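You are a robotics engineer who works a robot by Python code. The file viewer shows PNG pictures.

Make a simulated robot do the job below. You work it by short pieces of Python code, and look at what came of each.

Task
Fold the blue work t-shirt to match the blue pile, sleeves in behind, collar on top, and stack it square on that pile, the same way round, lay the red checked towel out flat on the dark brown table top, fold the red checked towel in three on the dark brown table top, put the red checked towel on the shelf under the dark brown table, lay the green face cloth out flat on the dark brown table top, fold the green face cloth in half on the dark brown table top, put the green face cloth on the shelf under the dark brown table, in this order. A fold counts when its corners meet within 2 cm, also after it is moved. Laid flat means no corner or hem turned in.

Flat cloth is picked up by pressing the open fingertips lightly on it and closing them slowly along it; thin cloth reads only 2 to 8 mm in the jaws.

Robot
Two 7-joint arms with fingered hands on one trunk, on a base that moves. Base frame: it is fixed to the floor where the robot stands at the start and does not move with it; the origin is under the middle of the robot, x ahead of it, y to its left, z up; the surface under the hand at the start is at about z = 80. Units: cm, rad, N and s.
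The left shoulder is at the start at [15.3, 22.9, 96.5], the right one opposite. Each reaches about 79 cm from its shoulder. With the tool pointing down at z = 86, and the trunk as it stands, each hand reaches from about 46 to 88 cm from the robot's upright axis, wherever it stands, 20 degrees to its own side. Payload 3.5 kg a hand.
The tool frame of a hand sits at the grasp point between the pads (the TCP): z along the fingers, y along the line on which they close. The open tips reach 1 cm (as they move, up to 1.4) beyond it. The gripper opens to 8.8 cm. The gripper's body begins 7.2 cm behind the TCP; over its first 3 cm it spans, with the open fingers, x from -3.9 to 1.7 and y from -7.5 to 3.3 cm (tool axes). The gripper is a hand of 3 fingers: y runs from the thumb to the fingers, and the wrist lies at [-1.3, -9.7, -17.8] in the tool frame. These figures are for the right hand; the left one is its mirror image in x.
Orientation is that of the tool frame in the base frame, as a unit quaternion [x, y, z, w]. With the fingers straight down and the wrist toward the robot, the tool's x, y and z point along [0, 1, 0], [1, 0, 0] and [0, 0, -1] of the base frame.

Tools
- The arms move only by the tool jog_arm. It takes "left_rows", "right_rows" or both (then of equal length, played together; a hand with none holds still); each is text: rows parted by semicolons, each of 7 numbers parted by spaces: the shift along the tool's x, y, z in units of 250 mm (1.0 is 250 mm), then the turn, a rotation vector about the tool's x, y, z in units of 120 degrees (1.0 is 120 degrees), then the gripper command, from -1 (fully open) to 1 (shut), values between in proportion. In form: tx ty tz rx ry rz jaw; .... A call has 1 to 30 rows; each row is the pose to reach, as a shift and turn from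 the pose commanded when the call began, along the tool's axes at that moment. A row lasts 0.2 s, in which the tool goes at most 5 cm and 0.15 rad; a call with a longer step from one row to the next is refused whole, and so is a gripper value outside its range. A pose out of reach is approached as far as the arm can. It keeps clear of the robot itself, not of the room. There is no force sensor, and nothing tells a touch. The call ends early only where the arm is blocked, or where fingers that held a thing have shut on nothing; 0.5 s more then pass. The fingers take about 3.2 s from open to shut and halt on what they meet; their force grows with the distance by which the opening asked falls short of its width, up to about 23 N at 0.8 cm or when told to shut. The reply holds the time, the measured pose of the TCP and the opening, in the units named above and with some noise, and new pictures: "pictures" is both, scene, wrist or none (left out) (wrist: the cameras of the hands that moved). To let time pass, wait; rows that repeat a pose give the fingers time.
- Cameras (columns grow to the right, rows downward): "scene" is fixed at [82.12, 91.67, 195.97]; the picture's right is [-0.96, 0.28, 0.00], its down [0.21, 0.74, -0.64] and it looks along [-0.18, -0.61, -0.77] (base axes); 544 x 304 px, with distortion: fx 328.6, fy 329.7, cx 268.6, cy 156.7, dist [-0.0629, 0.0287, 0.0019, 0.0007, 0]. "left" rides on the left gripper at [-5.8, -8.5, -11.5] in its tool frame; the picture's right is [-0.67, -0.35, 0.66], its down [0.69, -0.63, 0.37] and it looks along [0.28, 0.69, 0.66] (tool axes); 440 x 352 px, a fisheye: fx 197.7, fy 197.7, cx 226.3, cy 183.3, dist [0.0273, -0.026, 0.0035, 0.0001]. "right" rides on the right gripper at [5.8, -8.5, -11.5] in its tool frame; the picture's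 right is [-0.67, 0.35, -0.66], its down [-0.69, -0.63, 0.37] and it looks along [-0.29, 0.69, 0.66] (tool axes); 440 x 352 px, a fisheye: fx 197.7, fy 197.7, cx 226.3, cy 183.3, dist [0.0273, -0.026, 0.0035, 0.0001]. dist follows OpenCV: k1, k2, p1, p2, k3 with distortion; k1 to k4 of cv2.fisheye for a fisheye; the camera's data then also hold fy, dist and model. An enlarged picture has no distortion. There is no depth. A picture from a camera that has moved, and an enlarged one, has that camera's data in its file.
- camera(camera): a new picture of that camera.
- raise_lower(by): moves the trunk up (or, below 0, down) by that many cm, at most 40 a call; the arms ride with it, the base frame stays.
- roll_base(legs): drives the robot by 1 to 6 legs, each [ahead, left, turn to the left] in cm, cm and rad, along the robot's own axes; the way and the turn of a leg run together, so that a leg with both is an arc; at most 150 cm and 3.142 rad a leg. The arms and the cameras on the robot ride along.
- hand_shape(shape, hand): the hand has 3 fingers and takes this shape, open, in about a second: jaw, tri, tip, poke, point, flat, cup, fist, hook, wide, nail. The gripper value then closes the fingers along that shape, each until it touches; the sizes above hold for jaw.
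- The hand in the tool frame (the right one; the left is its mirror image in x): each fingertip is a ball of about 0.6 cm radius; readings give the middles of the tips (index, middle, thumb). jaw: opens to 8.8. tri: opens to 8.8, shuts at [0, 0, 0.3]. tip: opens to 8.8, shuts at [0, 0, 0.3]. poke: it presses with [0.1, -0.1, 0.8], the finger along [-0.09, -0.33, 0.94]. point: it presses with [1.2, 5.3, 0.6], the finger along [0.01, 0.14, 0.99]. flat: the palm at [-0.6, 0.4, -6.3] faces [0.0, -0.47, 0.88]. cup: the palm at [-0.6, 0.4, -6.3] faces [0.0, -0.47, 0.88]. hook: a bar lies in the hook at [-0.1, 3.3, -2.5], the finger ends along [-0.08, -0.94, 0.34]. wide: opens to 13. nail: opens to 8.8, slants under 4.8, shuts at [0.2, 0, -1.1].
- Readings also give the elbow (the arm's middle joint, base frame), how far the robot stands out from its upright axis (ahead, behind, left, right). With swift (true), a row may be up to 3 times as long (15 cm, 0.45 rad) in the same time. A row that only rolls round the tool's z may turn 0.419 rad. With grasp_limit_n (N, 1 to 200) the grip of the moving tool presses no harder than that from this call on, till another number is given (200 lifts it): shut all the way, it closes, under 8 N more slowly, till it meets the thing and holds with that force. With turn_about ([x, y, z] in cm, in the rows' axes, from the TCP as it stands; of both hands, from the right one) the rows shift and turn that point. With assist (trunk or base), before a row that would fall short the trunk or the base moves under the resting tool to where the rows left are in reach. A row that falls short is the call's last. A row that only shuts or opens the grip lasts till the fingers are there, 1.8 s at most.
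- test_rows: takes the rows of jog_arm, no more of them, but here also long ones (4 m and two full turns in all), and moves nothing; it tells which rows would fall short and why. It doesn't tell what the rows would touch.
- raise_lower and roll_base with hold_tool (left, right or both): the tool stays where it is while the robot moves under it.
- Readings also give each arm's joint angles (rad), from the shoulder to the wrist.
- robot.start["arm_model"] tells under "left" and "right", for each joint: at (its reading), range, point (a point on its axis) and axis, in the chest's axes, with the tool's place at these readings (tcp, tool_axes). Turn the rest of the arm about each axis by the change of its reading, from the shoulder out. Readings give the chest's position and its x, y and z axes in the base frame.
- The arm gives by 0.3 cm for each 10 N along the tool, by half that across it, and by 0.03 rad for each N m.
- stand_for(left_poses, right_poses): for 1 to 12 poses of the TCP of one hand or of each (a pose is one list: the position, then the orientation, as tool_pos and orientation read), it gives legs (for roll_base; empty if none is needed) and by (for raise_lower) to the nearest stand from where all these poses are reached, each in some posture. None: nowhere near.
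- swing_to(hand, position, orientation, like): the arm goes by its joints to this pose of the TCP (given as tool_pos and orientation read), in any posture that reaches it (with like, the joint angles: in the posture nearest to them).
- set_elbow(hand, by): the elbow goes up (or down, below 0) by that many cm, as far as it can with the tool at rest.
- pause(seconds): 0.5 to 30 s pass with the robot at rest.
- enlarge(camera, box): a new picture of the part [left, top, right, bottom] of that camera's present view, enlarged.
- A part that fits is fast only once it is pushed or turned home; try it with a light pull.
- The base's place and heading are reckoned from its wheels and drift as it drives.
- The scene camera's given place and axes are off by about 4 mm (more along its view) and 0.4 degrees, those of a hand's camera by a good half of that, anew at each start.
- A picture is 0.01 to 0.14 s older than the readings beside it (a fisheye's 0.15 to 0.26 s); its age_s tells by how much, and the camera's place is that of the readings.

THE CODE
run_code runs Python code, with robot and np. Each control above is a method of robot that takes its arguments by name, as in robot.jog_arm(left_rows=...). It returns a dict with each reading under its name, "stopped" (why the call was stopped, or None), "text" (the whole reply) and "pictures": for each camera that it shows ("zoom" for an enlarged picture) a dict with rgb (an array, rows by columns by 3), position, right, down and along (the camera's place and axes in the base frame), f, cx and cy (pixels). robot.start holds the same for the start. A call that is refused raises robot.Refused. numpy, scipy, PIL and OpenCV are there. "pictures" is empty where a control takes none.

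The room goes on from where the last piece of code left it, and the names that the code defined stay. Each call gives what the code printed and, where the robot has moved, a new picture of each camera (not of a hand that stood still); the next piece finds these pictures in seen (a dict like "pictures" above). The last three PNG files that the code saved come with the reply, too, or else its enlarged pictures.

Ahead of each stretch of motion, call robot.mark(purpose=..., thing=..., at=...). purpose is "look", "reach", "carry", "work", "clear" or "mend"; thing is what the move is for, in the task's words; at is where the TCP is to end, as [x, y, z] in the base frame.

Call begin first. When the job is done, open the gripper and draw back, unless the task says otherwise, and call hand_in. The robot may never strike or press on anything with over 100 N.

Request:
begin()

```text
The code runs in /workdir/runs/start0.
t: 0.0
left_tool_pos: [55.99, -1.95, 112.17]
left_orientation: [0.708, 0.707, 0.0, -0.001]
left_gripper_width: 8.77
left_shape: jaw
left_fingertips: [[-0.55, 4.9, 0.22], [0.91, 5.03, 0.3], [-0.01, -5.03, 0.08]]
left_joint angles: [2.66, 0.682, -1.223, 1.239, 2.358, -2.244, 1.932]
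left_elbow: [38.0, 23.5, 116.6]
right_tool_pos: [35.22, -41.51, 101.2]
right_orientation: [0.706, 0.708, -0.001, -0.001]
right_gripper_width: 8.77
right_shape: jaw
right_fingertips: [[0.51, 4.92, 0.21], [-0.85, 4.99, 0.3], [-0.02, -5.0, 0.05]]
right_joint angles: [-0.81, 1.454, 2.072, 2.129, 2.599, -2.016, 1.129]
right_elbow: [5.7, -52.9, 100.7]
trunk travel left (down, up): [-5.3, 40.1]
robot x, y, heading: [-0.2, 0.13, 0.001]
stands out: [62.0, 25.0, 30.0, 60.0]
chest position: [9.72, -0.16, 95.14]
chest axes: [[0.9111, 0.0007, -0.4122], [0.0, 1.0, 0.0016], [0.4122, -0.0015, 0.9111]]
at 0 s; pictures: scene, right, left
```

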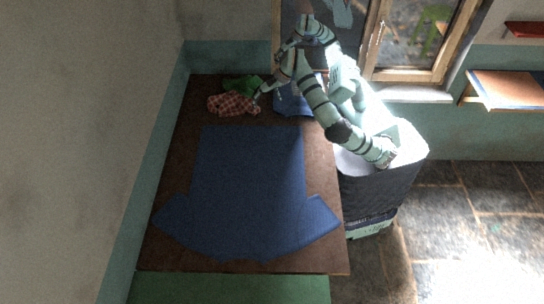

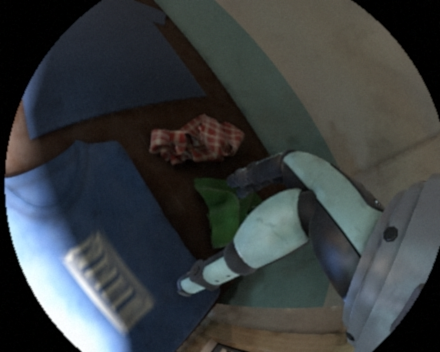

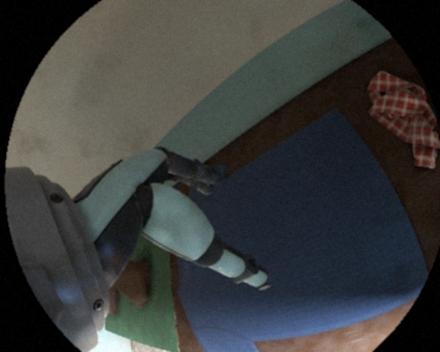

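```python
import json, cv2
from PIL import Image
print(robot.start.keys())
for k,v in robot.start.items():
    if k not in('pictures','text'): print(k, v)
for k,p in robot.start['pictures'].items():
    print(k,{a:b for a,b in p.items() if a!='rgb'})
r=robot.enlarge(camera='scene',box=[130,50,370,290])
print({a:b for a,b in r['pictures']['zoom'].items() if a!='rgb'}, r['pictures']['zoom']['rgb'].shape)
r2=robot.enlarge(camera='scene',box=[190,55,330,135])
```

```text
dict_keys(['stopped', 'text', 't', 'left_tool_pos', 'left_orientation', 'left_gripper_width', 'left_shape', 'left_fingertips', 'left_joint angles', 'left_elbow', 'right_tool_pos', 'right_orientation', 'right_gripper_width', 'right_shape', 'right_fingertips', 'right_joint angles', 'right_elbow', 'trunk travel left (down, up)', 'robot x, y, heading', 'stands out', 'chest position', 'chest axes', 'pictures', 'arm_model'])
stopped None
t 0.0
left_tool_pos [55.99, -1.95, 112.17]
left_orientation [0.708, 0.707, 0.0, -0.001]
left_gripper_width 8.77
left_shape jaw
left_fingertips [[-0.55, 4.9, 0.22], [0.91, 5.03, 0.3], [-0.01, -5.03, 0.08]]
left_joint angles [2.66, 0.682, -1.223, 1.239, 2.358, -2.244, 1.932]
left_elbow [38.0, 23.5, 116.6]
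right_tool_pos [35.22, -41.51, 101.2]
right_orientation [0.706, 0.708, -0.001, -0.001]
right_gripper_width 8.77
right_shape jaw
right_fingertips [[0.51, 4.92, 0.21], [-0.85, 4.99, 0.3], [-0.02, -5.0, 0.05]]
right_joint angles [-0.81, 1.454, 2.072, 2.129, 2.599, -2.016, 1.129]
right_elbow [5.7, -52.9, 100.7]
trunk travel left (down, up) [-5.3, 40.1]
robot x, y, heading [-0.2, 0.13, 0.001]
stands out [62.0, 25.0, 30.0, 60.0]
chest position [9.72, -0.16, 95.14]
chest axes [[0.9111, 0.0007, -0.4122], [0.0, 1.0, 0.0016], [0.4122, -0.0015, 0.9111]]
arm_model {'left': {'at': [2.66023, 0.68207, -1.22417, 1.23936, 2.35811, -2.24449, 1.9326], 'range': [[-1.15192, 2.96706], [-0.40143, 2.56563], [-2.56563, 2.56563], [0.03491, 2.51327], [-2.86234, 2.86234], [-2.86234, 2.86234], [-3.00197, 3.00197]], 'point': [[3.6, 17.45, -0.03], [4.51, 23.09, 3.56], [8.36, 24.12, 11.67], [16.93, 23.72, 31.13], [18.28, 16.88, 37.72], [18.4, -0.26, 46.89], [23.24, -0.27, 44.26]], 'axis': [[0.0005, -0.9558, -0.2941], [-0.8882, -0.1356, 0.439], [-0.4261, -0.1142, -0.8974], [0.8938, -0.2068, -0.398], [-0.0061, 0.8817, -0.4718], [-0.8255, 0.3087, -0.4726], [-0.8785, 0.0028, 0.4778]], 'slides': [False, False, False, False, False, False, False], 'tcp': [34.58, -1.58, 34.72], 'tool_axes': [[0.0029, 1.0, -0.0004], [0.9103, -0.0025, 0.414], [0.414, -0.0016, -0.9103]]}, 'right': {'at': [-0.80931, 1.45351, 2.07223, 2.1293, 2.59897, -2.01498, 1.12993], 'range': [[-1.15192, 2.96706], [-0.40143, 2.56563], [-2.56563, 2.56563], [0.03491, 2.51327], [-2.86234, 2.86234], [-2.86234, 2.86234], [-3.00197, 3.00197]], 'point': [[3.57, -17.15, 0.03], [2.12, -23.7, 0.62], [-0.53, -32.34, 0.65], [-6.02, -52.69, 3.51], [-3.05, -51.07, 12.48], [4.01, -42.41, 28.39], [8.85, -42.41, 25.77]], 'axis': [[-0.0018, -0.9549, 0.2969], [-0.6927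, 0.2154, 0.6883], [-0.294, -0.9558, 0.0032], [-0.924, 0.2851, 0.2548], [0.3631, 0.4456, 0.8183], [0.8133, -0.368, 0.4507], [0.8788, -0.0015, -0.4772]], 'slides': [False, False, False, False, False, False, False], 'tcp': [20.2, -41.18, 16.22], 'tool_axes': [[-0.0001, 1.0, -0.0033], [0.91, 0.0014, 0.4146], [0.4146, -0.003, -0.91]]}}
scene {'position': array([ 82.12,  91.67, 195.97]), 'right': array([-0.9612,  0.2758,  0.    ]), 'down': array([ 0.2127,  0.7413, -0.6366]), 'along': array([-0.1755, -0.6119, -0.7712]), 'f': 328.6, 'cx': 268.6, 'cy': 156.7, 'fy': 329.7, 'dist': array([-0.0629,  0.0287,  0.0019,  0.0007,  0.    ]), 'model': 'radial', 'age_s': 0.05}
right {'position': array([ 26.71, -35.68, 112.57]), 'right': array([ 0.3515, -0.6708,  0.6531]), 'down': array([-0.6302, -0.6854, -0.3647]), 'along': array([ 0.6923, -0.2834, -0.6636]), 'f': 197.7, 'cx': 226.3, 'cy': 183.3, 'fy': 197.7, 'dist': array([ 0.0273, -0.026 ,  0.0035,  0.0001]), 'model': 'fisheye', 'age_s': 0.251}
left {'position': array([ 47.55,  -7.76, 123.66]), 'right': array([-0.3534, -0.6666, -0.6563]), 'down': array([-0.6289,  0.6887, -0.3609]), 'along': array([ 0.6925,  0.2852, -0.6626]), 'f': 197.7, 'cx': 226.3, 'cy': 183.3, 'fy': 197.7, 'dist': array([ 0.0273, -0.026 ,  0.0035,  0.0001]), 'model': 'fisheye', 'age_s': 0.226}
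{'position': array([ 82.12,  91.67, 195.97]), 'right': array([-0.9612,  0.2758,  0.    ]), 'down': array([ 0.2127,  0.7413, -0.6366]), 'along': array([-0.1755, -0.6119, -0.7712]), 'f': 414.6, 'cx': 296.2, 'cy': 136.7, 'age_s': 0.05} (307, 544, 3)
at 0 s; pictures: 002_zoom.png, 003_zoom.png
```

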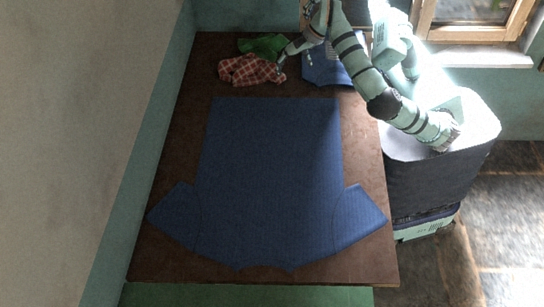

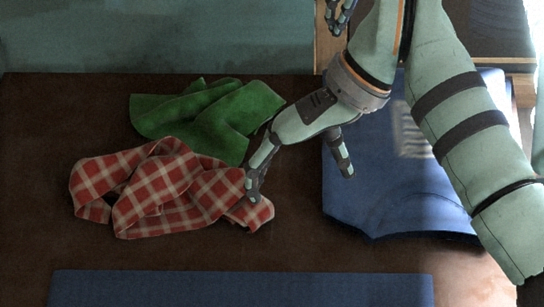

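```python
from scipy.spatial.transform import Rotation as Rot, Slerp
from PIL import ImageDraw
def proj(p,P):
    P=np.asarray(P,float); sh=P.shape[:-1]; d=P.reshape(-1,3)-p['position']
    X=d@p['right'];Y=d@p['down'];Z=d@p['along']
    f=p['f'];fy=p.get('fy',f); m=p.get('model',None)
    if m=='fisheye':
        r=np.hypot(X,Y)+1e-9; th=np.arctan2(r,Z);k=p['dist']
        td=th*(1+k[0]*th**2+k[1]*th**4+k[2]*th**6+k[3]*th**8)
        x=X/r*td;y=Y/r*td
        bad=th>1.35
        x[bad]=1e3
    else:
        x=X/Z;y=Y/Z
        if m=='radial':
            k=p['dist'];r2=x*x+y*y;c=1+k[0]*r2+k[1]*r2**2+k[4]*r2**3
            x,y=x*c+2*k[2]*x*y+k[3]*(r2+2*x*x), y*c+k[2]*(r2+2*y*y)+2*k[3]*x*y
        x[Z<=0]=1e3
    return np.stack([x*f+p['cx'],y*fy+p['cy']],-1).reshape(sh+(2,))
def ray(p,u,v):
    f=p['f'];fy=p.get('fy',f); m=p.get('model',None)
    K=np.array([[f,0,p['cx']],[0,fy,p['cy']],[0,0,1.]])
    if m=='fisheye':
        x=(u-p['cx'])/f;y=(v-p['cy'])/fy;td=np.hypot(x,y)+1e-12;k=p['dist'];th=td
        for i in range(20): th=td/(1+k[0]*th**2+k[1]*th**4+k[2]*th**6+k[3]*th**8)
        d=np.sin(th)*(x/td*p['right']+y/td*p['down'])+np.cos(th)*p['along']
    else:
        if m=='radial': x,y=cv2.undistortPoints(np.array([[[u,v]]],float),K,np.array(p['dist']))[0,0]
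        else: x=(u-p['cx'])/f;y=(v-p['cy'])/fy
        d=x*p['right']+y*p['down']+p['along']
    return d/np.linalg.norm(d)
def onz(p,u,v,z=80):
    d=ray(p,u,v); return p['position']+d*(z-p['position'][2])/d[2]
def tri(obs):
    A=np.zeros((3,3));b=np.zeros(3)
    for p,u,v in obs:
        d=ray(p,u,v);M=np.eye(3)-np.outer(d,d);A+=M;b+=M@p['position']
    X=np.linalg.solve(A,b)
    return X,[round(float(np.linalg.norm(np.cross(X-p['position'],ray(p,u,v)))),2) for p,u,v in obs]
def ortho(ps,xr,yr,z=80,s=8,name='o.png',grid=10,gain=1.0,gamma=0.7,pts=None):
    # picture up = +x, picture left = +y
    if isinstance(ps,dict): ps=[ps]
    H=int((xr[1]-xr[0])*s);W=int((yr[1]-yr[0])*s)
    xs=xr[1]-(np.arange(H)+.5)/s; ys=yr[1]-(np.arange(W)+.5)/s
    Yg,Xg=np.meshgrid(ys,xs);P=np.stack([Xg,Yg,np.full_like(Xg,z)],-1)
    out=np.zeros((H,W,3),np.uint8)
    for p in ps:
        uv=proj(p,P).astype(np.float32);h,w=p['rgb'].shape[:2]
        im=cv2.remap(p['rgb'],uv[...,0],uv[...,1],cv2.INTER_CUBIC)
        m=(uv[...,0]>1)&(uv[...,0]<w-2)&(uv[...,1]>1)&(uv[...,1]<h-2)
        out[m]=im[m]
    raw=out.copy()
    out=(np.clip((out/255.*gain),0,1)**gamma*255).astype(np.uint8)
    I=Image.fromarray(out);D=ImageDraw.Draw(I,'RGBA')
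    if grid:
        for x in np.arange(np.ceil(xr[0]/grid)*grid,xr[1],grid):
            v=(xr[1]-x)*s;D.line([(0,v),(W,v)],fill=(255,255,0,55));D.text((2,v-10),'x%g'%x,fill=(255,255,0,255))
        for y in np.arange(np.ceil(yr[0]/grid)*grid,yr[1],grid):
            u=(yr[1]-y)*s;D.line([(u,0),(u,H)],fill=(255,255,0,55));D.text((u+2,2),'y%g'%y,fill=(255,255,0,255))
    if pts is not None:
        for q in pts:
            u=(yr[1]-q[1])*s;v=(xr[1]-q[0])*s;D.ellipse([u-3,v-3,u+3,v+3],outline=(255,0,255,255))
    if name: I.save(name)
    return raw
def zoom(box,cam='scene'):
    return robot.enlarge(camera=cam,box=[int(b) for b in box])['pictures']['zoom']
def tiles():
    return [zoom([120,50,400,290])]+[zoom([x,y,x+136,y+76]) for x in (125,235) for y in (60,130,200)]
T0=tiles()
ortho(T0,(10,110),(-65,65),z=80,s=8,name='o.png');
```

```text
at 0 s; pictures: o.png
```

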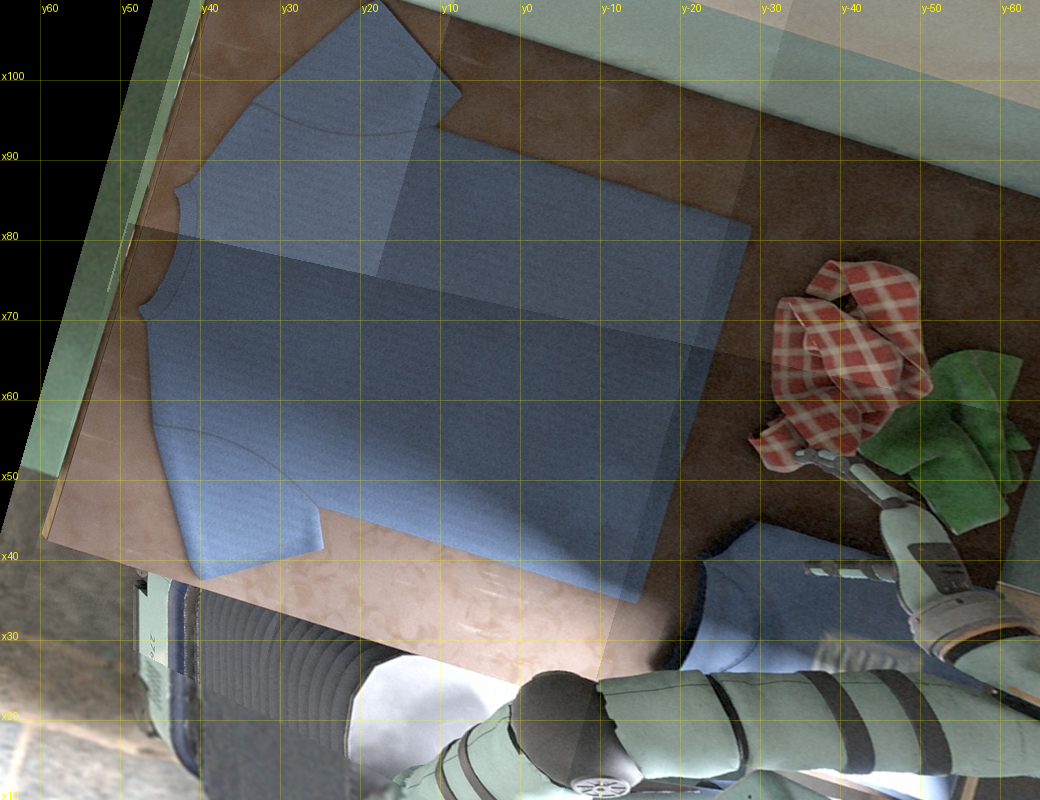

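```python
TH=np.arctan2(-0.2758,0.9612)
RT=Rot.from_euler('z',TH).as_matrix()   # table->base
def B(p): return np.asarray(p,float)@RT.T
def Tt(p): return np.asarray(p,float)@RT
def ortho(ps,xr,yr,z=80,s=8,name='o.png',grid=10,gain=1.0,gamma=0.7,pts=None):
    # TABLE frame: picture up = +a, picture left = +b
    if isinstance(ps,dict): ps=[ps]
    H=int((xr[1]-xr[0])*s);W=int((yr[1]-yr[0])*s)
    xs=xr[1]-(np.arange(H)+.5)/s; ys=yr[1]-(np.arange(W)+.5)/s
    Yg,Xg=np.meshgrid(ys,xs);P=B(np.stack([Xg,Yg,np.full_like(Xg,z)],-1))
    out=np.zeros((H,W,3),np.uint8)
    for p in ps:
        uv=proj(p,P).astype(np.float32);h,w=p['rgb'].shape[:2]
        im=cv2.remap(p['rgb'],uv[...,0],uv[...,1],cv2.INTER_CUBIC)
        m=(uv[...,0]>1)&(uv[...,0]<w-2)&(uv[...,1]>1)&(uv[...,1]<h-2)
        out[m]=im[m]
    raw=out.copy()
    out=(np.clip((out/255.*gain),0,1)**gamma*255).astype(np.uint8)
    I=Image.fromarray(out);D=ImageDraw.Draw(I,'RGBA')
    if grid:
        for x in np.arange(np.ceil(xr[0]/grid)*grid,xr[1],grid):
            v=(xr[1]-x)*s;D.line([(0,v),(W,v)],fill=(255,255,0,45));D.text((2,v-10),'a%g'%x,fill=(255,255,0,255))
        for y in np.arange(np.ceil(yr[0]/grid)*grid,yr[1],grid):
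            u=(yr[1]-y)*s;D.line([(u,0),(u,H)],fill=(255,255,0,45));D.text((u+2,2),'b%g'%y,fill=(255,255,0,255))
    if pts is not None:
        for q in pts:
            u=(yr[1]-q[1])*s;v=(xr[1]-q[0])*s;D.ellipse([u-3,v-3,u+3,v+3],outline=(255,0,255,255))
    if name: I.save(name)
    return raw
ortho(T0,(15,110),(-55,80),z=80,s=8,name='o.png');
pr=robot.camera(camera='right')['pictures']['right']
ortho(pr,(15,110),(-55,25),z=80,s=8,name='o2.png');
zr=zoom([0,110,250,352],'right')
Image.fromarray(zr['rgb']).resize((zr['rgb'].shape[1]*2,zr['rgb'].shape[0]*2),Image.LANCZOS).save('z.png')
```

```text
at 0 s; pictures: o.png, o2.png, z.png
```

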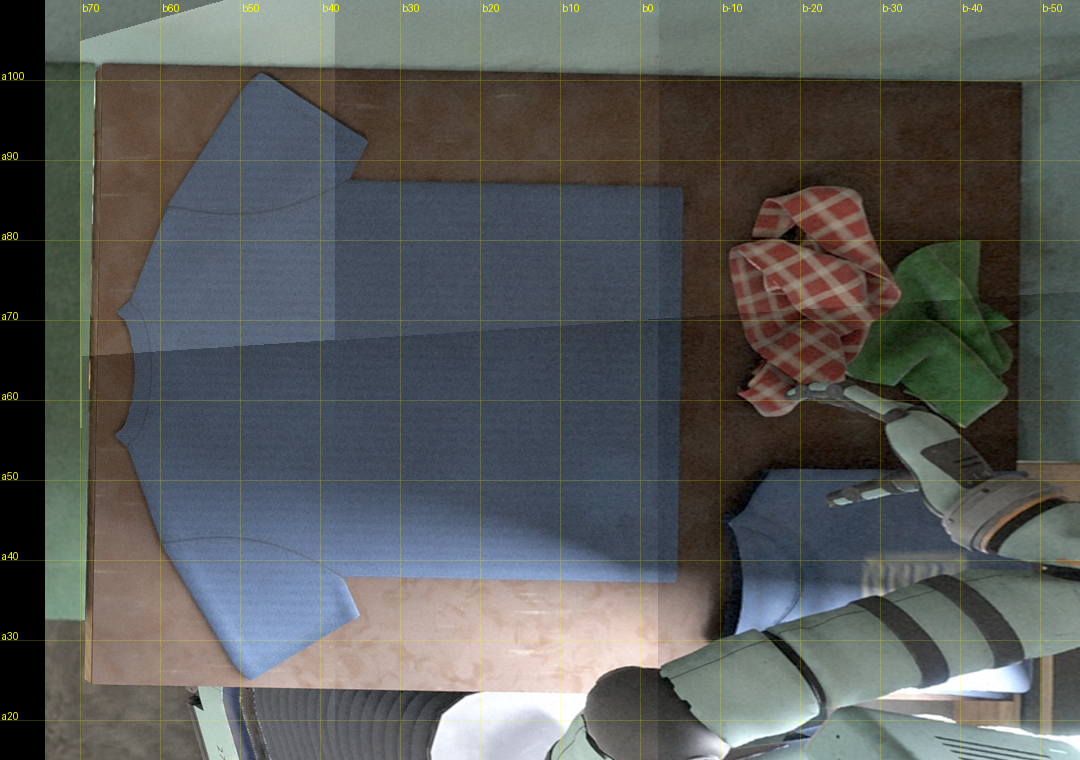

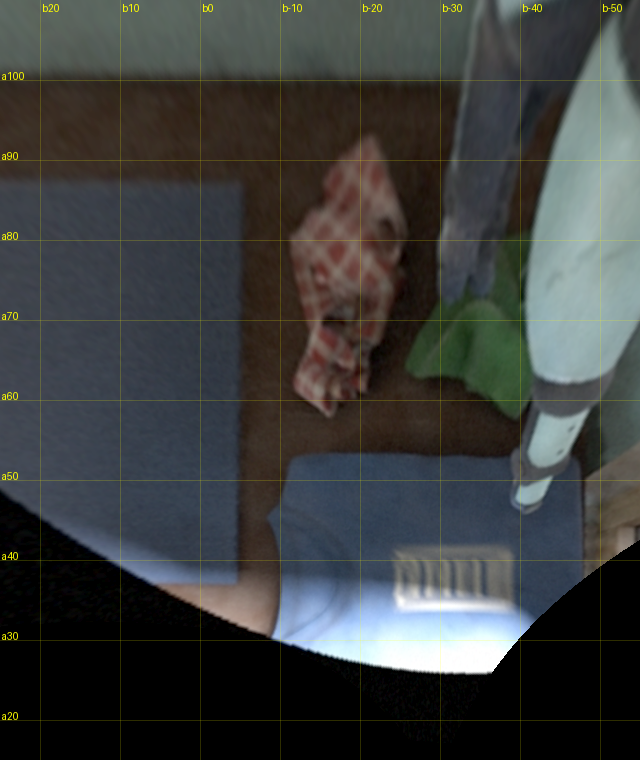

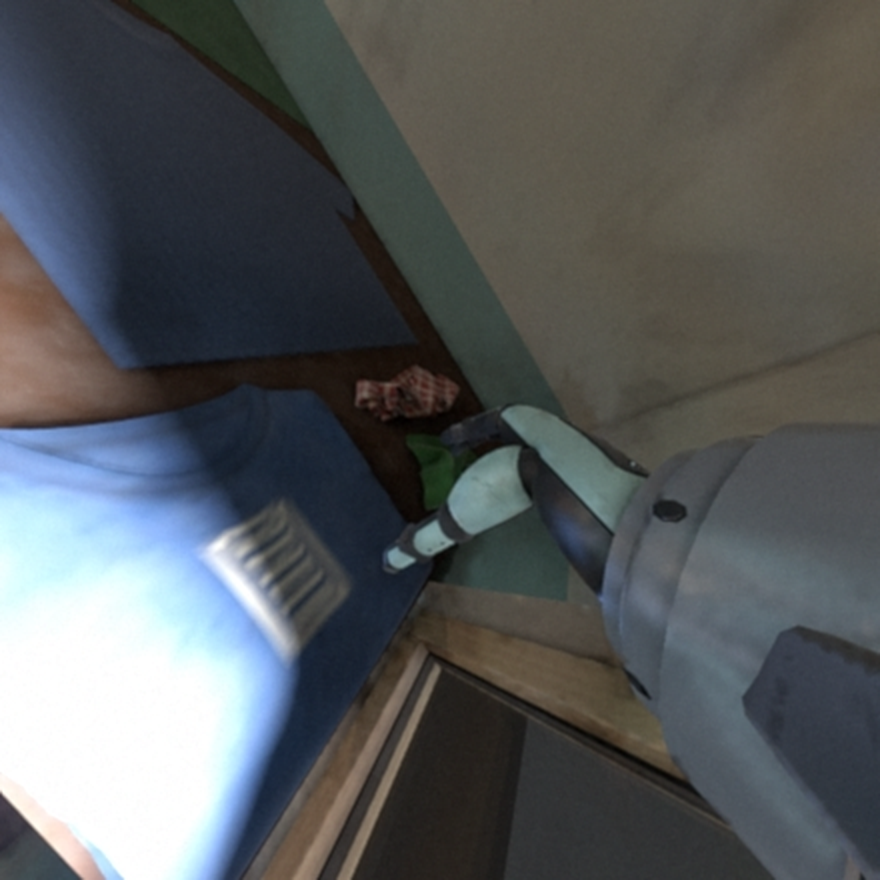

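```python
import time
# triangulate some points (old table frame ortho coordinates)
ps=T0[1]
def tri_o(p1,q1,p2,q2,z=80):
    u1=proj(p1,B([q1[0],q1[1],z]));u2=proj(p2,B([q2[0],q2[1],z]))
    X,e=tri([(p1,*u1),(p2,*u2)]);return np.round(Tt(X),1),e
print('collar tip',tri_o(T0[0],(45,-11),pr,(45.5,-8.5)))
print('print corner',tri_o(T0[0],(40.6,-28),pr,(41.2,-24.3)))
print('shoulder',tri_o(T0[0],(51.3,-16),pr,(53.2,-11.5)))
print('hem far',tri_o(T0[0],(86.6,-5.3),pr,(87,-5.4)))
print('hem near',tri_o(T0[0],(37.2,-4.5),pr,(37,-4.7)))
def show(p,name,k=2,gamma=0.7):
    im=((p['rgb']/255.)**gamma*255).astype(np.uint8)
    Image.fromarray(im).resize((int(im.shape[1]*k),int(im.shape[0]*k)),Image.LANCZOS).save(name)
show(zoom([260,0,480,140]),'z1.png')
show(zoom([280,120,480,304]),'z2.png')
pl=robot.camera(camera='left')['pictures']['left']
show(pl,'z3.png')
```

```text
collar tip (array([45.1, -9.4, 81.5]), [0.05, 0.05])
print corner (array([ 40.8, -24.6,  82.8]), [0.12, 0.12])
shoulder (array([ 51.5, -12.9,  82.9]), [0.12, 0.12])
hem far (array([86.7, -5.4, 80. ]), [0.14, 0.14])
hem near (array([37.1, -4.6, 79.9]), [0.09, 0.09])
at 0 s; pictures: z1.png, z2.png, z3.png
```

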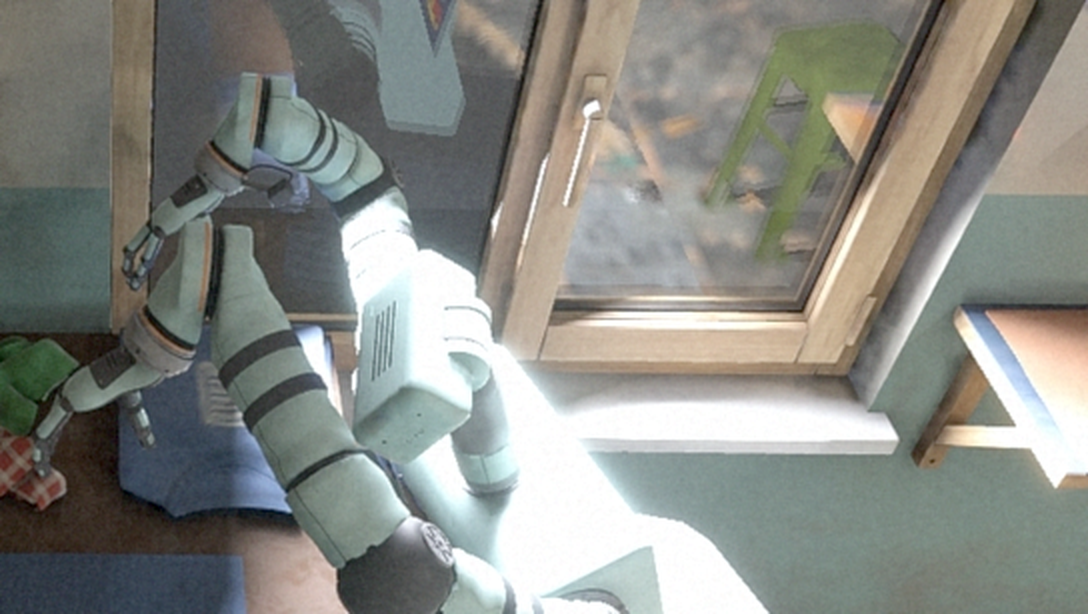

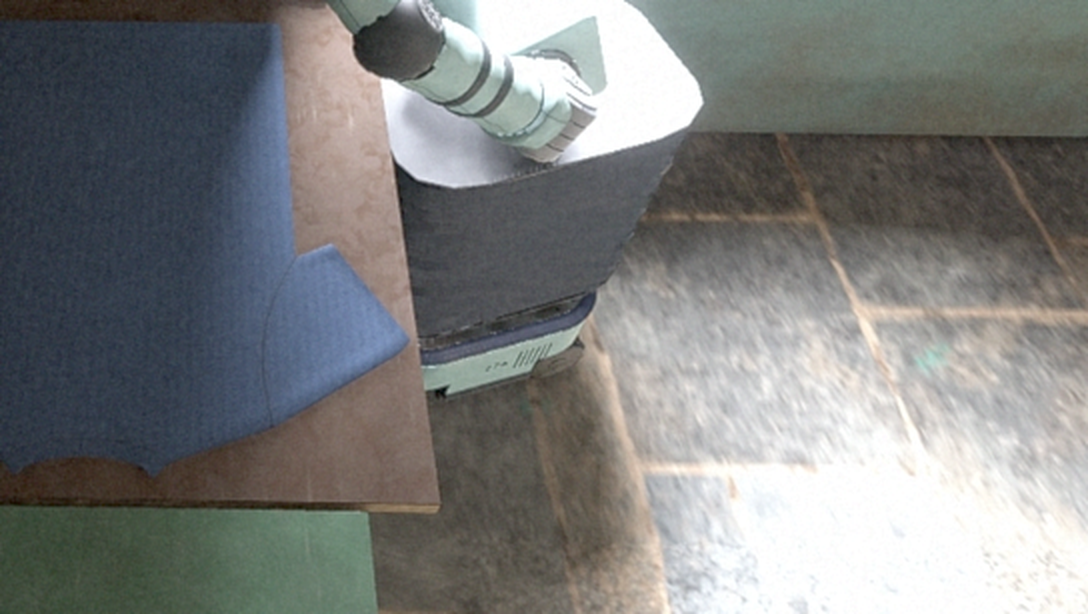

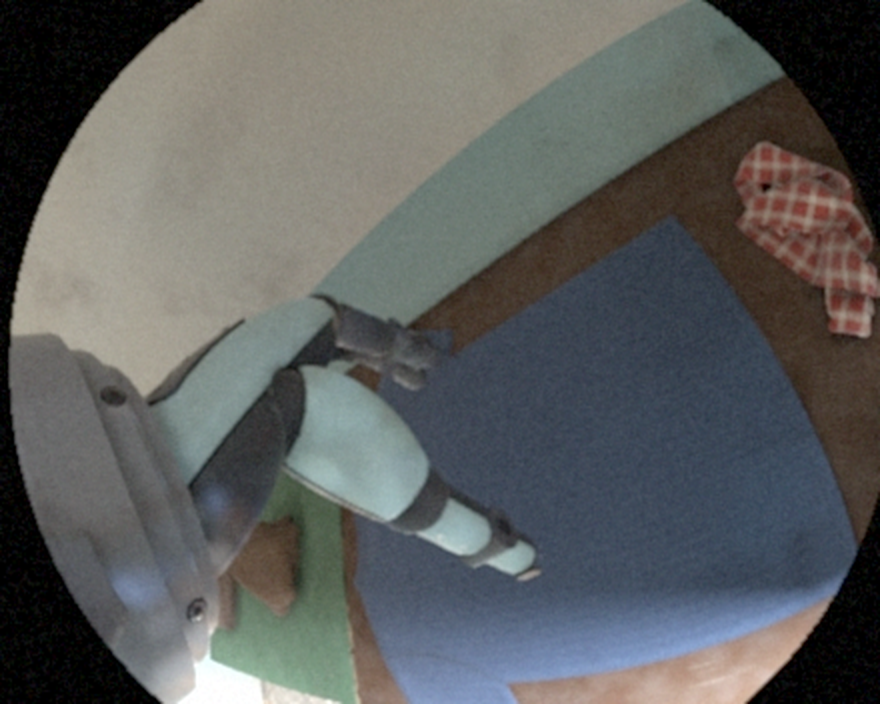

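```python
TH=np.arctan2(-0.2758,0.9612)-np.radians(1.15)
RT=Rot.from_euler('z',TH).as_matrix()
print(np.degrees(TH))
ortho(T0,(15,110),(-55,80),z=80,s=8,name='o.png',grid=5);
full=zoom([0,0,544,304]); 
ortho([full,zoom([280,100,544,304])],(-100,60),(-80,130),z=0,s=4,name='o2.png');
ortho([zoom([250,50,386,126])],(15,60),(-55,0),z=82.9,s=14,name='o3.png',grid=5);
```

```text
-17.159932328576087
at 0 s; pictures: o.png, o2.png, o3.png
```

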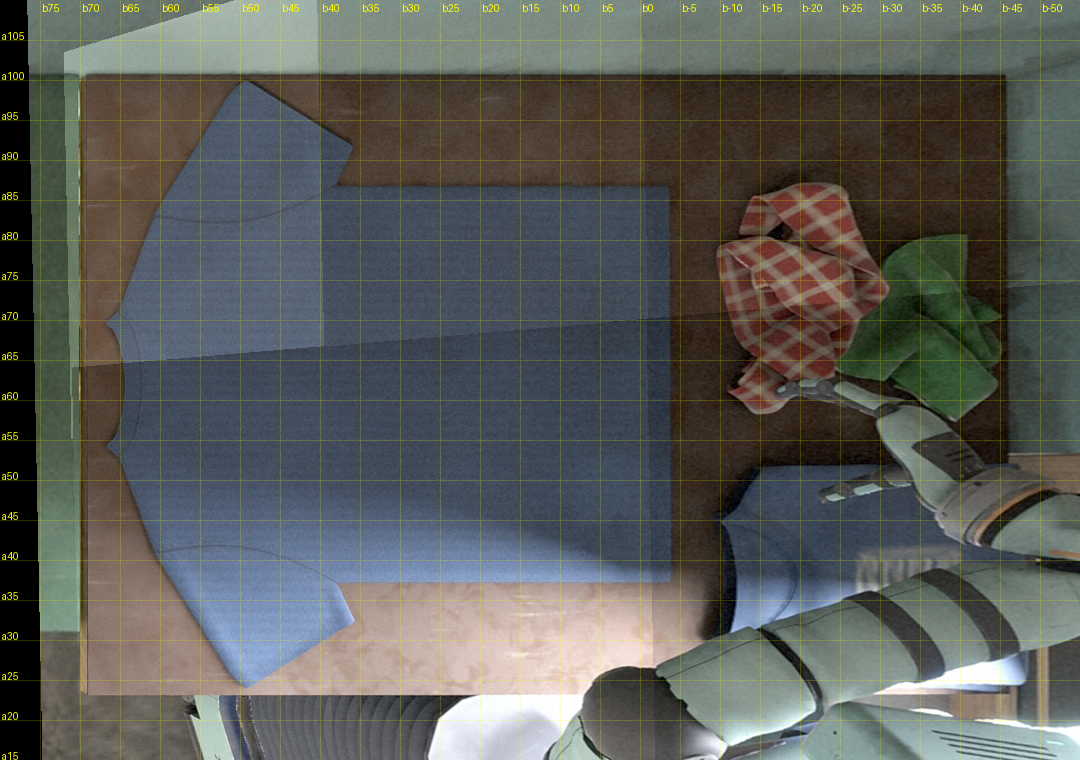

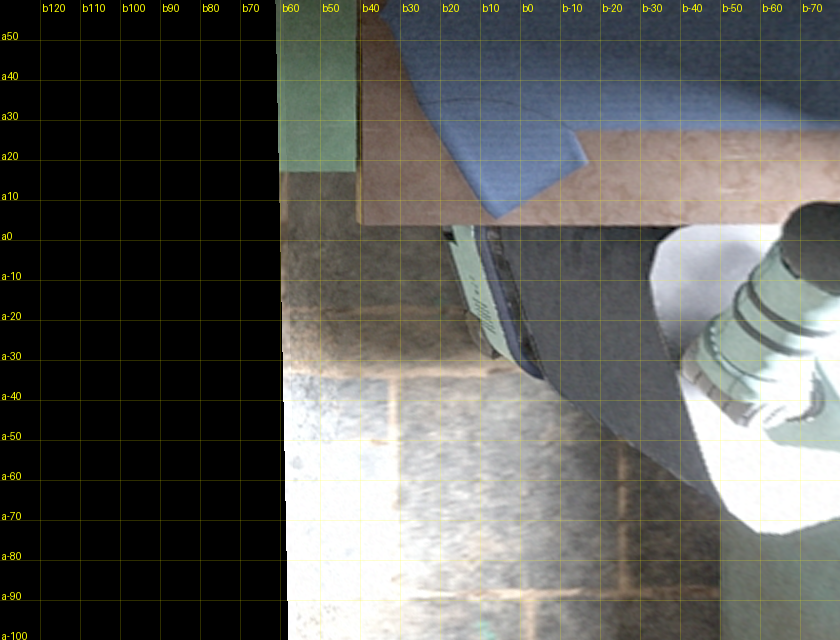

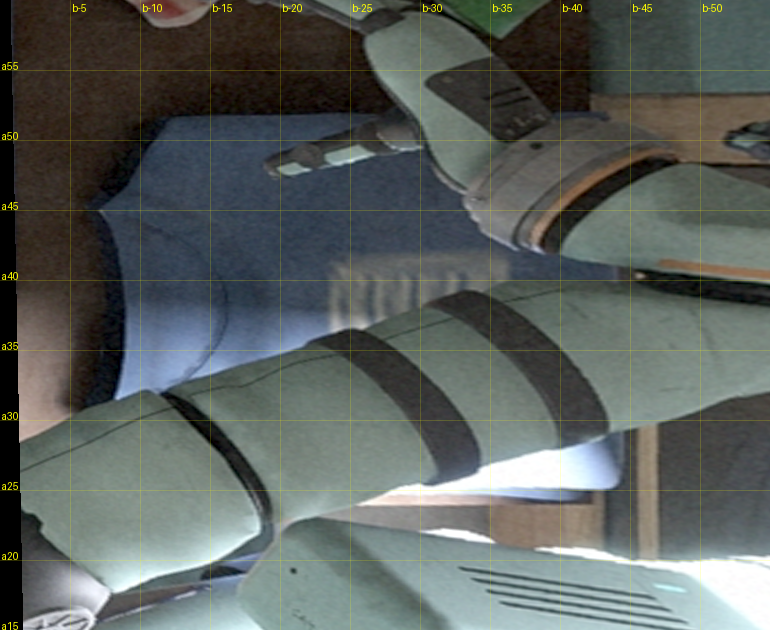

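```python
AM=robot.start['arm_model']
def fk(hand,q,full=False):
    m=AM[hand];T=np.eye(4);pts=[];axs=[]
    for i in range(7):
        w=np.array(m['axis'][i]);w/=np.linalg.norm(w);p=np.array(m['point'][i])
        pts.append(T[:3,:3]@p+T[:3,3]);axs.append(T[:3,:3]@w)
        R=Rot.from_rotvec(w*(q[i]-m['at'][i])).as_matrix();E=np.eye(4);E[:3,:3]=R;E[:3,3]=p-R@p;T=T@E
    p=T[:3,:3]@np.array(m['tcp'])+T[:3,3];R=T[:3,:3]@np.array(m['tool_axes']).T
    return (p,R,np.array(pts),np.array(axs)) if full else (p,R)
R0=np.array([[0,1,0],[1,0,0],[0,0,-1.]]).T
def ori(yaw=0,tilt=0,roll=0):
    # table frame, degrees. yaw: heading of thumb->fingers line; tilt>0: fingers point toward that heading; roll: about that line
    return Rot.from_euler('z',yaw,degrees=True).as_matrix()@Rot.from_euler('y',-tilt,degrees=True).as_matrix()@Rot.from_euler('x',roll,degrees=True).as_matrix()@R0
def pose7(p,R): return [float(x) for x in list(B(p))+list(Rot.from_matrix(RT@R).as_quat())]
print(ori(0,30)[:,2])
for h in ('left','right'):
    p,R,pts,axs=fk(h,AM[h]['at'],True);print(h,np.linalg.norm(np.diff(np.vstack([pts,p]),axis=0),axis=1).round(1))
for tilt in (0,15,30):
    r=robot.stand_for(left_poses=[pose7([94,44,80.5],ori(0,tilt))],right_poses=[pose7([85,-1,80.5],ori(0,tilt))])
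    print(tilt,r['text'])
print(r.keys())
zb=zoom([300,80,450,250])
for i,z in enumerate((70,76)):
    ortho(zb,(-40,40),(-40,45),z=z,s=6,name='o%d.png'%i,gamma=1.3,pts=[Tt([x,y,0]) for x in(-25,0,25) for y in(-25,0,25)])
```

```text
[ 0.5        0.        -0.8660254]
left [ 6.7  9.  21.3  9.6 19.4  5.5 14.9]
right [ 6.7  9.  21.3  9.6 19.4  5.5 14.9]
0 legs: None
by: None
15 legs: [[22.5, 15.0, 0.0], [0.0, 0.0, -0.262]]
by: 10.0
30 legs: [[22.5, 15.0, 0.0], [0.0, 0.0, -0.262]]
by: 10.0
dict_keys(['stopped', 'text', 'legs', 'by', 'pictures'])
at 0 s; pictures: scene, o0.png, o1.png
```

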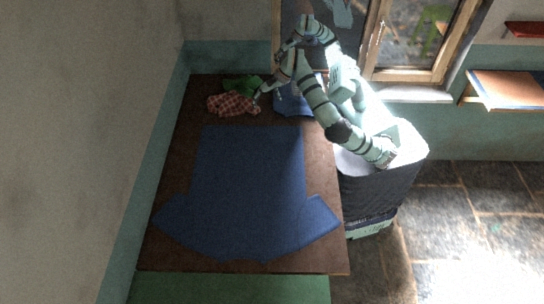

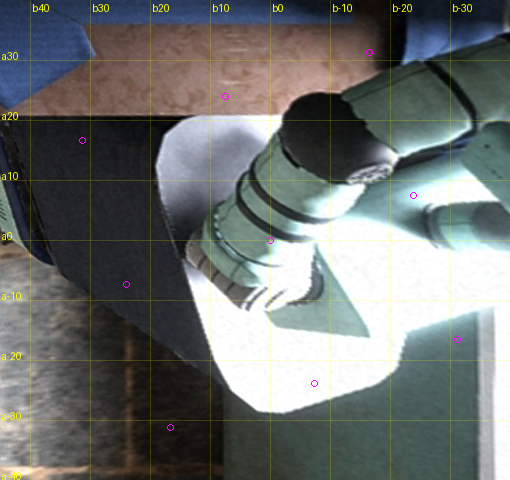

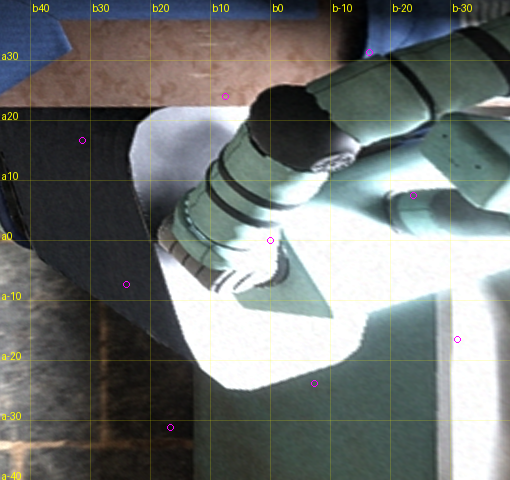

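```python
S=dict(robot.start)
OFF=np.zeros(3)   # true table coords = told table coords + OFF (odometry drift)
CMD={'left':None,'right':None}; GR={'left':-1.0,'right':-1.0}
def upd(r):
    for k,v in r.items():
        if k not in('pictures','text'): S[k]=v
    return r
def meas(h): return Tt(S[h+'_tool_pos']), RT.T@Rot.from_quat(S[h+'_orientation']).as_matrix()
def cur(h):
    p,R=meas(h)
    if CMD[h] is not None:
        pc,Rc=CMD[h]
        if np.linalg.norm(pc-p)<1.0 and Rot.from_matrix(Rc.T@R).magnitude()<0.06: return pc.copy(),Rc.copy()
    return p,R
def basepose():
    x,y,t=S['robot x, y, heading'];p=Tt([x,y,0]);return np.array([p[0],p[1],np.degrees(t-TH)])
def leg_to(a,b,hd,frm=None):
    a0,b0,h0=basepose() if frm is None else frm
    t=np.radians(hd-h0);c,s=np.cos(np.radians(h0)),np.sin(np.radians(h0))
    d=np.array([c*(a-a0)+s*(b-b0),-s*(a-a0)+c*(b-b0)])
    if abs(t)>1e-3:
        V=np.array([[np.sin(t),-(1-np.cos(t))],[1-np.cos(t),np.sin(t)]])/t; d=np.linalg.solve(V,d)
    return [round(float(d[0]),2),round(float(d[1]),2),round(float(t),4)]
def roll(*targets,**kw):
    legs=[];frm=basepose()
    for t in targets: legs.append(leg_to(*t,frm=frm));frm=np.array(t,float)
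    r=upd(robot.roll_base(legs=legs,**kw))
    for h in CMD:
        if kw.get('hold_tool') not in (h,'both'): CMD[h]=None
    print('roll',legs,'stopped',r['stopped'],'base',basepose().round(1));return r
def ypr(R):
    e=Rot.from_matrix(R@R0.T).as_euler('ZYX',degrees=True);return np.array([e[0],-e[1],e[2]])
def st():
    for h in('left','right'):
        p,R=meas(h);print(h,'p',p.round(2),'ytr',ypr(R).round(1),'w',S[h+'_gripper_width'],'q',np.round(S[h+'_joint angles'],2),'elb',Tt(S[h+'_elbow']).round(0),'tips',S[h+'_fingertips'])
    print('t',S['t'],'base',basepose().round(1),'chest',Tt(S['chest position']).round(1),'bow',round(float(np.arcsin(-S['chest axes'][0][2])),3),'travel',S['trunk travel left (down, up)'])
def mark(purpose,thing,at): robot.mark(purpose=purpose,thing=thing,at=[round(float(x),1) for x in B(at)])
mark('reach','blue work t-shirt, near sleeve and hem',[28,48,81])
r=roll((-33,23,0))
print(r['text']);st()
```

```text
roll [[-29.08, 27.69, -0.3005]] stopped None base [-31.8  22.5   0.3]
t: 2.9
left_tool_pos: [28.89, 13.13, 112.24]
left_orientation: [0.804, 0.594, 0.0, -0.001]
left_gripper_width: 8.77
left_shape: jaw
left_fingertips: [[-0.55, 4.9, 0.22], [0.91, 5.03, 0.3], [-0.01, -5.03, 0.08]]
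left_joint angles: [2.662, 0.682, -1.225, 1.241, 2.36, -2.246, 1.932]
left_elbow: [19.2, 42.7, 116.6]
right_tool_pos: [-2.49, -18.67, 101.22]
right_orientation: [0.803, 0.595, -0.001, -0.001]
right_gripper_width: 8.77
right_shape: jaw
right_fingertips: [[0.51, 4.92, 0.21], [-0.85, 4.99, 0.3], [-0.02, -5.0, 0.05]]
right_joint angles: [-0.81, 1.454, 2.072, 2.131, 2.599, -2.014, 1.131]
right_elbow: [-34.0, -21.0, 100.7]
trunk travel left (down, up): [-5.3, 40.1]
robot x, y, heading: [-23.72, 30.88, -0.294]
stands out: [62.0, 26.0, 30.0, 60.0]
chest position: [-14.82, 28.28, 95.15]
chest axes: [[0.872, -0.2654, -0.4114], [0.2917, 0.9565, 0.0013], [0.3932, -0.1211, 0.9115]]
left p [ 23.73  21.07 112.24] ytr [ 0.1 -0.1  0.1] w 8.77 q [ 2.66  0.68 -1.23  1.24  2.36 -2.25  1.93] elb [  6.  46. 117.] tips [[-0.55, 4.9, 0.22], [0.91, 5.03, 0.3], [-0.01, -5.03, 0.08]]
right p [  3.13 -18.57 101.22] ytr [ 0.2 -0.2 -0. ] w 8.77 q [-0.81  1.45  2.07  2.13  2.6  -2.01  1.13] elb [-26. -30. 101.] tips [[0.51, 4.92, 0.21], [-0.85, 4.99, 0.3], [-0.02, -5.0, 0.05]]
t 2.9 base [-31.8  22.5   0.3] chest [-22.5  22.6  95.2] bow 0.424 travel [-5.3, 40.1]
at 3 s; pictures: scene, right, left
```

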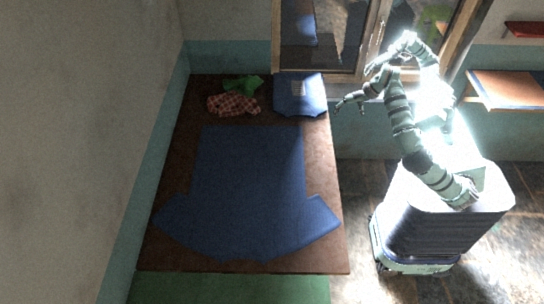

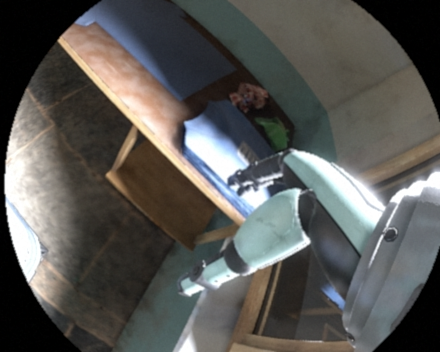

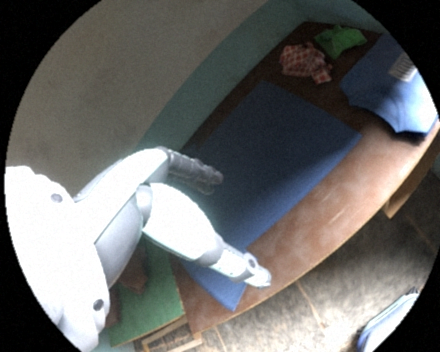

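```python
pr1=seen['right'];pl1=seen['left']
def pinview(p,target,f=400,size=(900,700),up=(0,0,1),name='v.png',gamma=0.6,pts=None):
    al=B(target)-p['position'];al/=np.linalg.norm(al);rt=np.cross(al,B(up));rt/=np.linalg.norm(rt);dn=np.cross(al,rt)
    v=dict(position=p['position'],right=rt,down=dn,along=al,f=f,cx=size[0]/2,cy=size[1]/2)
    U,V=np.meshgrid(np.arange(size[0]),np.arange(size[1]))
    D=((U-v['cx'])/f)[...,None]*rt+((V-v['cy'])/f)[...,None]*dn+al
    uv=proj(p,p['position']+D*50).astype(np.float32)
    v['rgb']=cv2.remap(p['rgb'],uv[...,0],uv[...,1],cv2.INTER_CUBIC)
    I=Image.fromarray(((v['rgb']/255.)**gamma*255).astype(np.uint8))
    if pts is not None:
        D=ImageDraw.Draw(I)
        for q in pts:
            u,w=proj(v,B(q));D.ellipse([u-3,w-3,u+3,w+3],outline=(255,0,255))
    if name:I.save(name)
    return v
def avg(cam,n=4):
    ps=[robot.camera(camera=cam)['pictures'][cam] for i in range(n)]
    p=dict(ps[-1]);p['rgb']=np.mean([q['rgb'] for q in ps],0).astype(np.uint8)
    for k in('position','right','down','along'): p[k]=np.mean([q[k] for q in ps],0)
    return p
pr1=avg('right');pl1=avg('left')
vr=pinview(pr1,[30,-10,60],f=450,name='v1.png');vl=pinview(pl1,[35,-15,60],f=600,name='v2.png')
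ortho([zoom([250,55,350,130])],(15,60),(-55,0),z=82.9,s=14,name='o3.png',grid=5);
```

```text
at 3 s; pictures: v1.png, v2.png, o3.png
```

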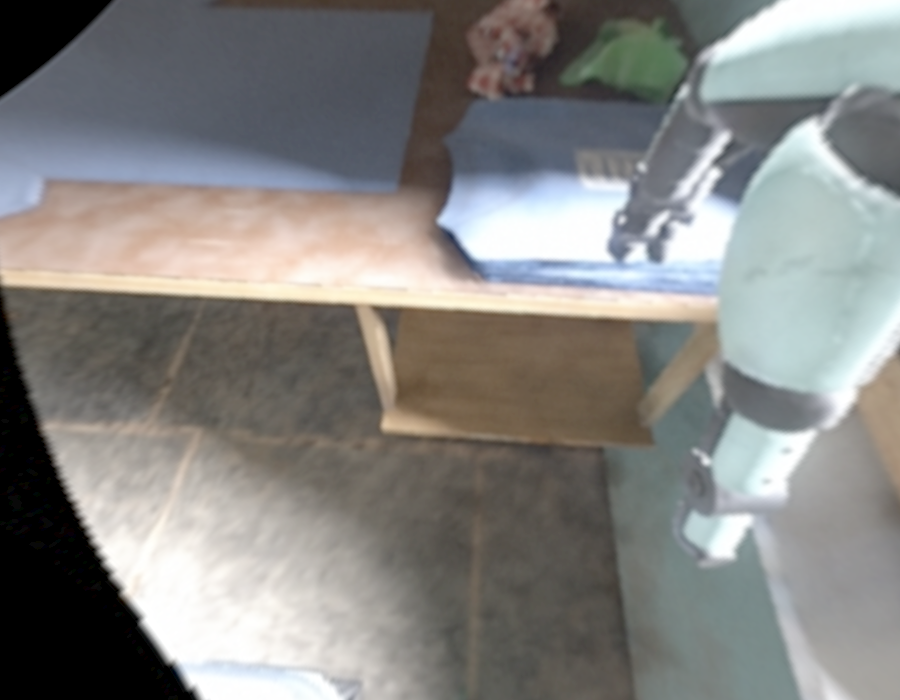

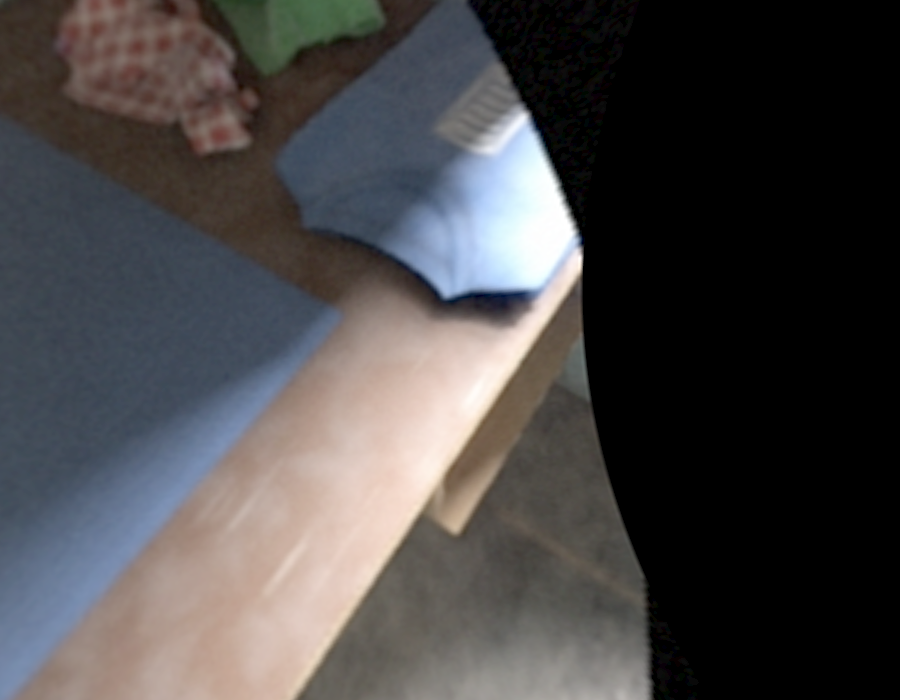

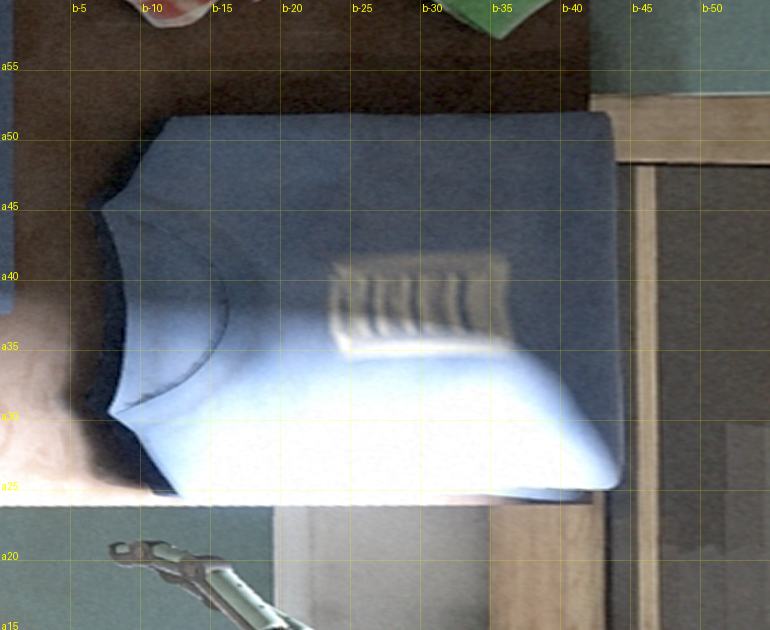

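```python
def triT(obs):
    X,e=tri(obs);return Tt(X).round(1),e
def ona(p,u,v,a):
    d=Tt(ray(p,u,v));o=Tt(p['position']);return o+d*(a-o[0])/d[0]
def onzT(p,u,v,z=80): return Tt(onz(p,u,v,z))
print('shelf FL',triT([(vr,383,428),(vl,458,532)]))
print('hem near',triT([(vr,398,191),(vl,341,315)]), onzT(vr,398,191).round(1),onzT(vl,341,315).round(1))
print('pile collar near',triT([(vr,438,223),(vl,449,299)]))
print('pile shoulder near',triT([(vr,472,262),(vl,538,293)]))
for a in (23.2,25,28): print(a,[ona(vr,u,v,a).round(1) for u,v in[(383,428),(653,441),(365,306),(705,322),(450,288),(450,308)]])
ortho(pr1,(15,110),(-55,80),z=80,s=7,name='o1.png',grid=5);ortho(pl1,(15,110),(-55,80),z=80,s=7,name='o2.png',grid=5);
vb=pinview(pl1,[30,70,70],f=500,name='v3.png')
```

```text
shelf FL (array([23.8,  0.2, 45.8]), [0.2, 0.2])
hem near (array([38.7, -3.3, 79.6]), [0.13, 0.13]) [38.  -3.4 80. ] [38.6 -3.3 80. ]
pile collar near (array([31. , -8.7, 81.7]), [0.07, 0.07])
pile shoulder near (array([ 24.7, -12.5,  82.8]), [0.14, 0.14])
23.2 [array([23.2,  0.1, 46.9]), array([ 23.2, -40.9,  49.4]), array([23.2, -1.8, 77.1]), array([ 23.2, -35.4,  77.9]), array([ 23.2, -10.5,  80.6]), array([ 23.2, -10.5,  77.6])]
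25 [array([25. ,  0.9, 42.7]), array([ 25. , -42.7,  45.4]), array([25. , -1.2, 74.9]), array([ 25. , -36.8,  75.7]), array([ 25. , -10.4,  78.6]), array([ 25. , -10.4,  75.4])]
28 [array([28. ,  2.2, 35.9]), array([ 28. , -45.6,  38.8]), array([28. , -0. , 71.2]), array([ 28. , -39.2,  72. ]), array([ 28. , -10.2,  75.2]), array([ 28. , -10.2,  71.7])]
at 3 s; pictures: o1.png, o2.png, v3.png
```

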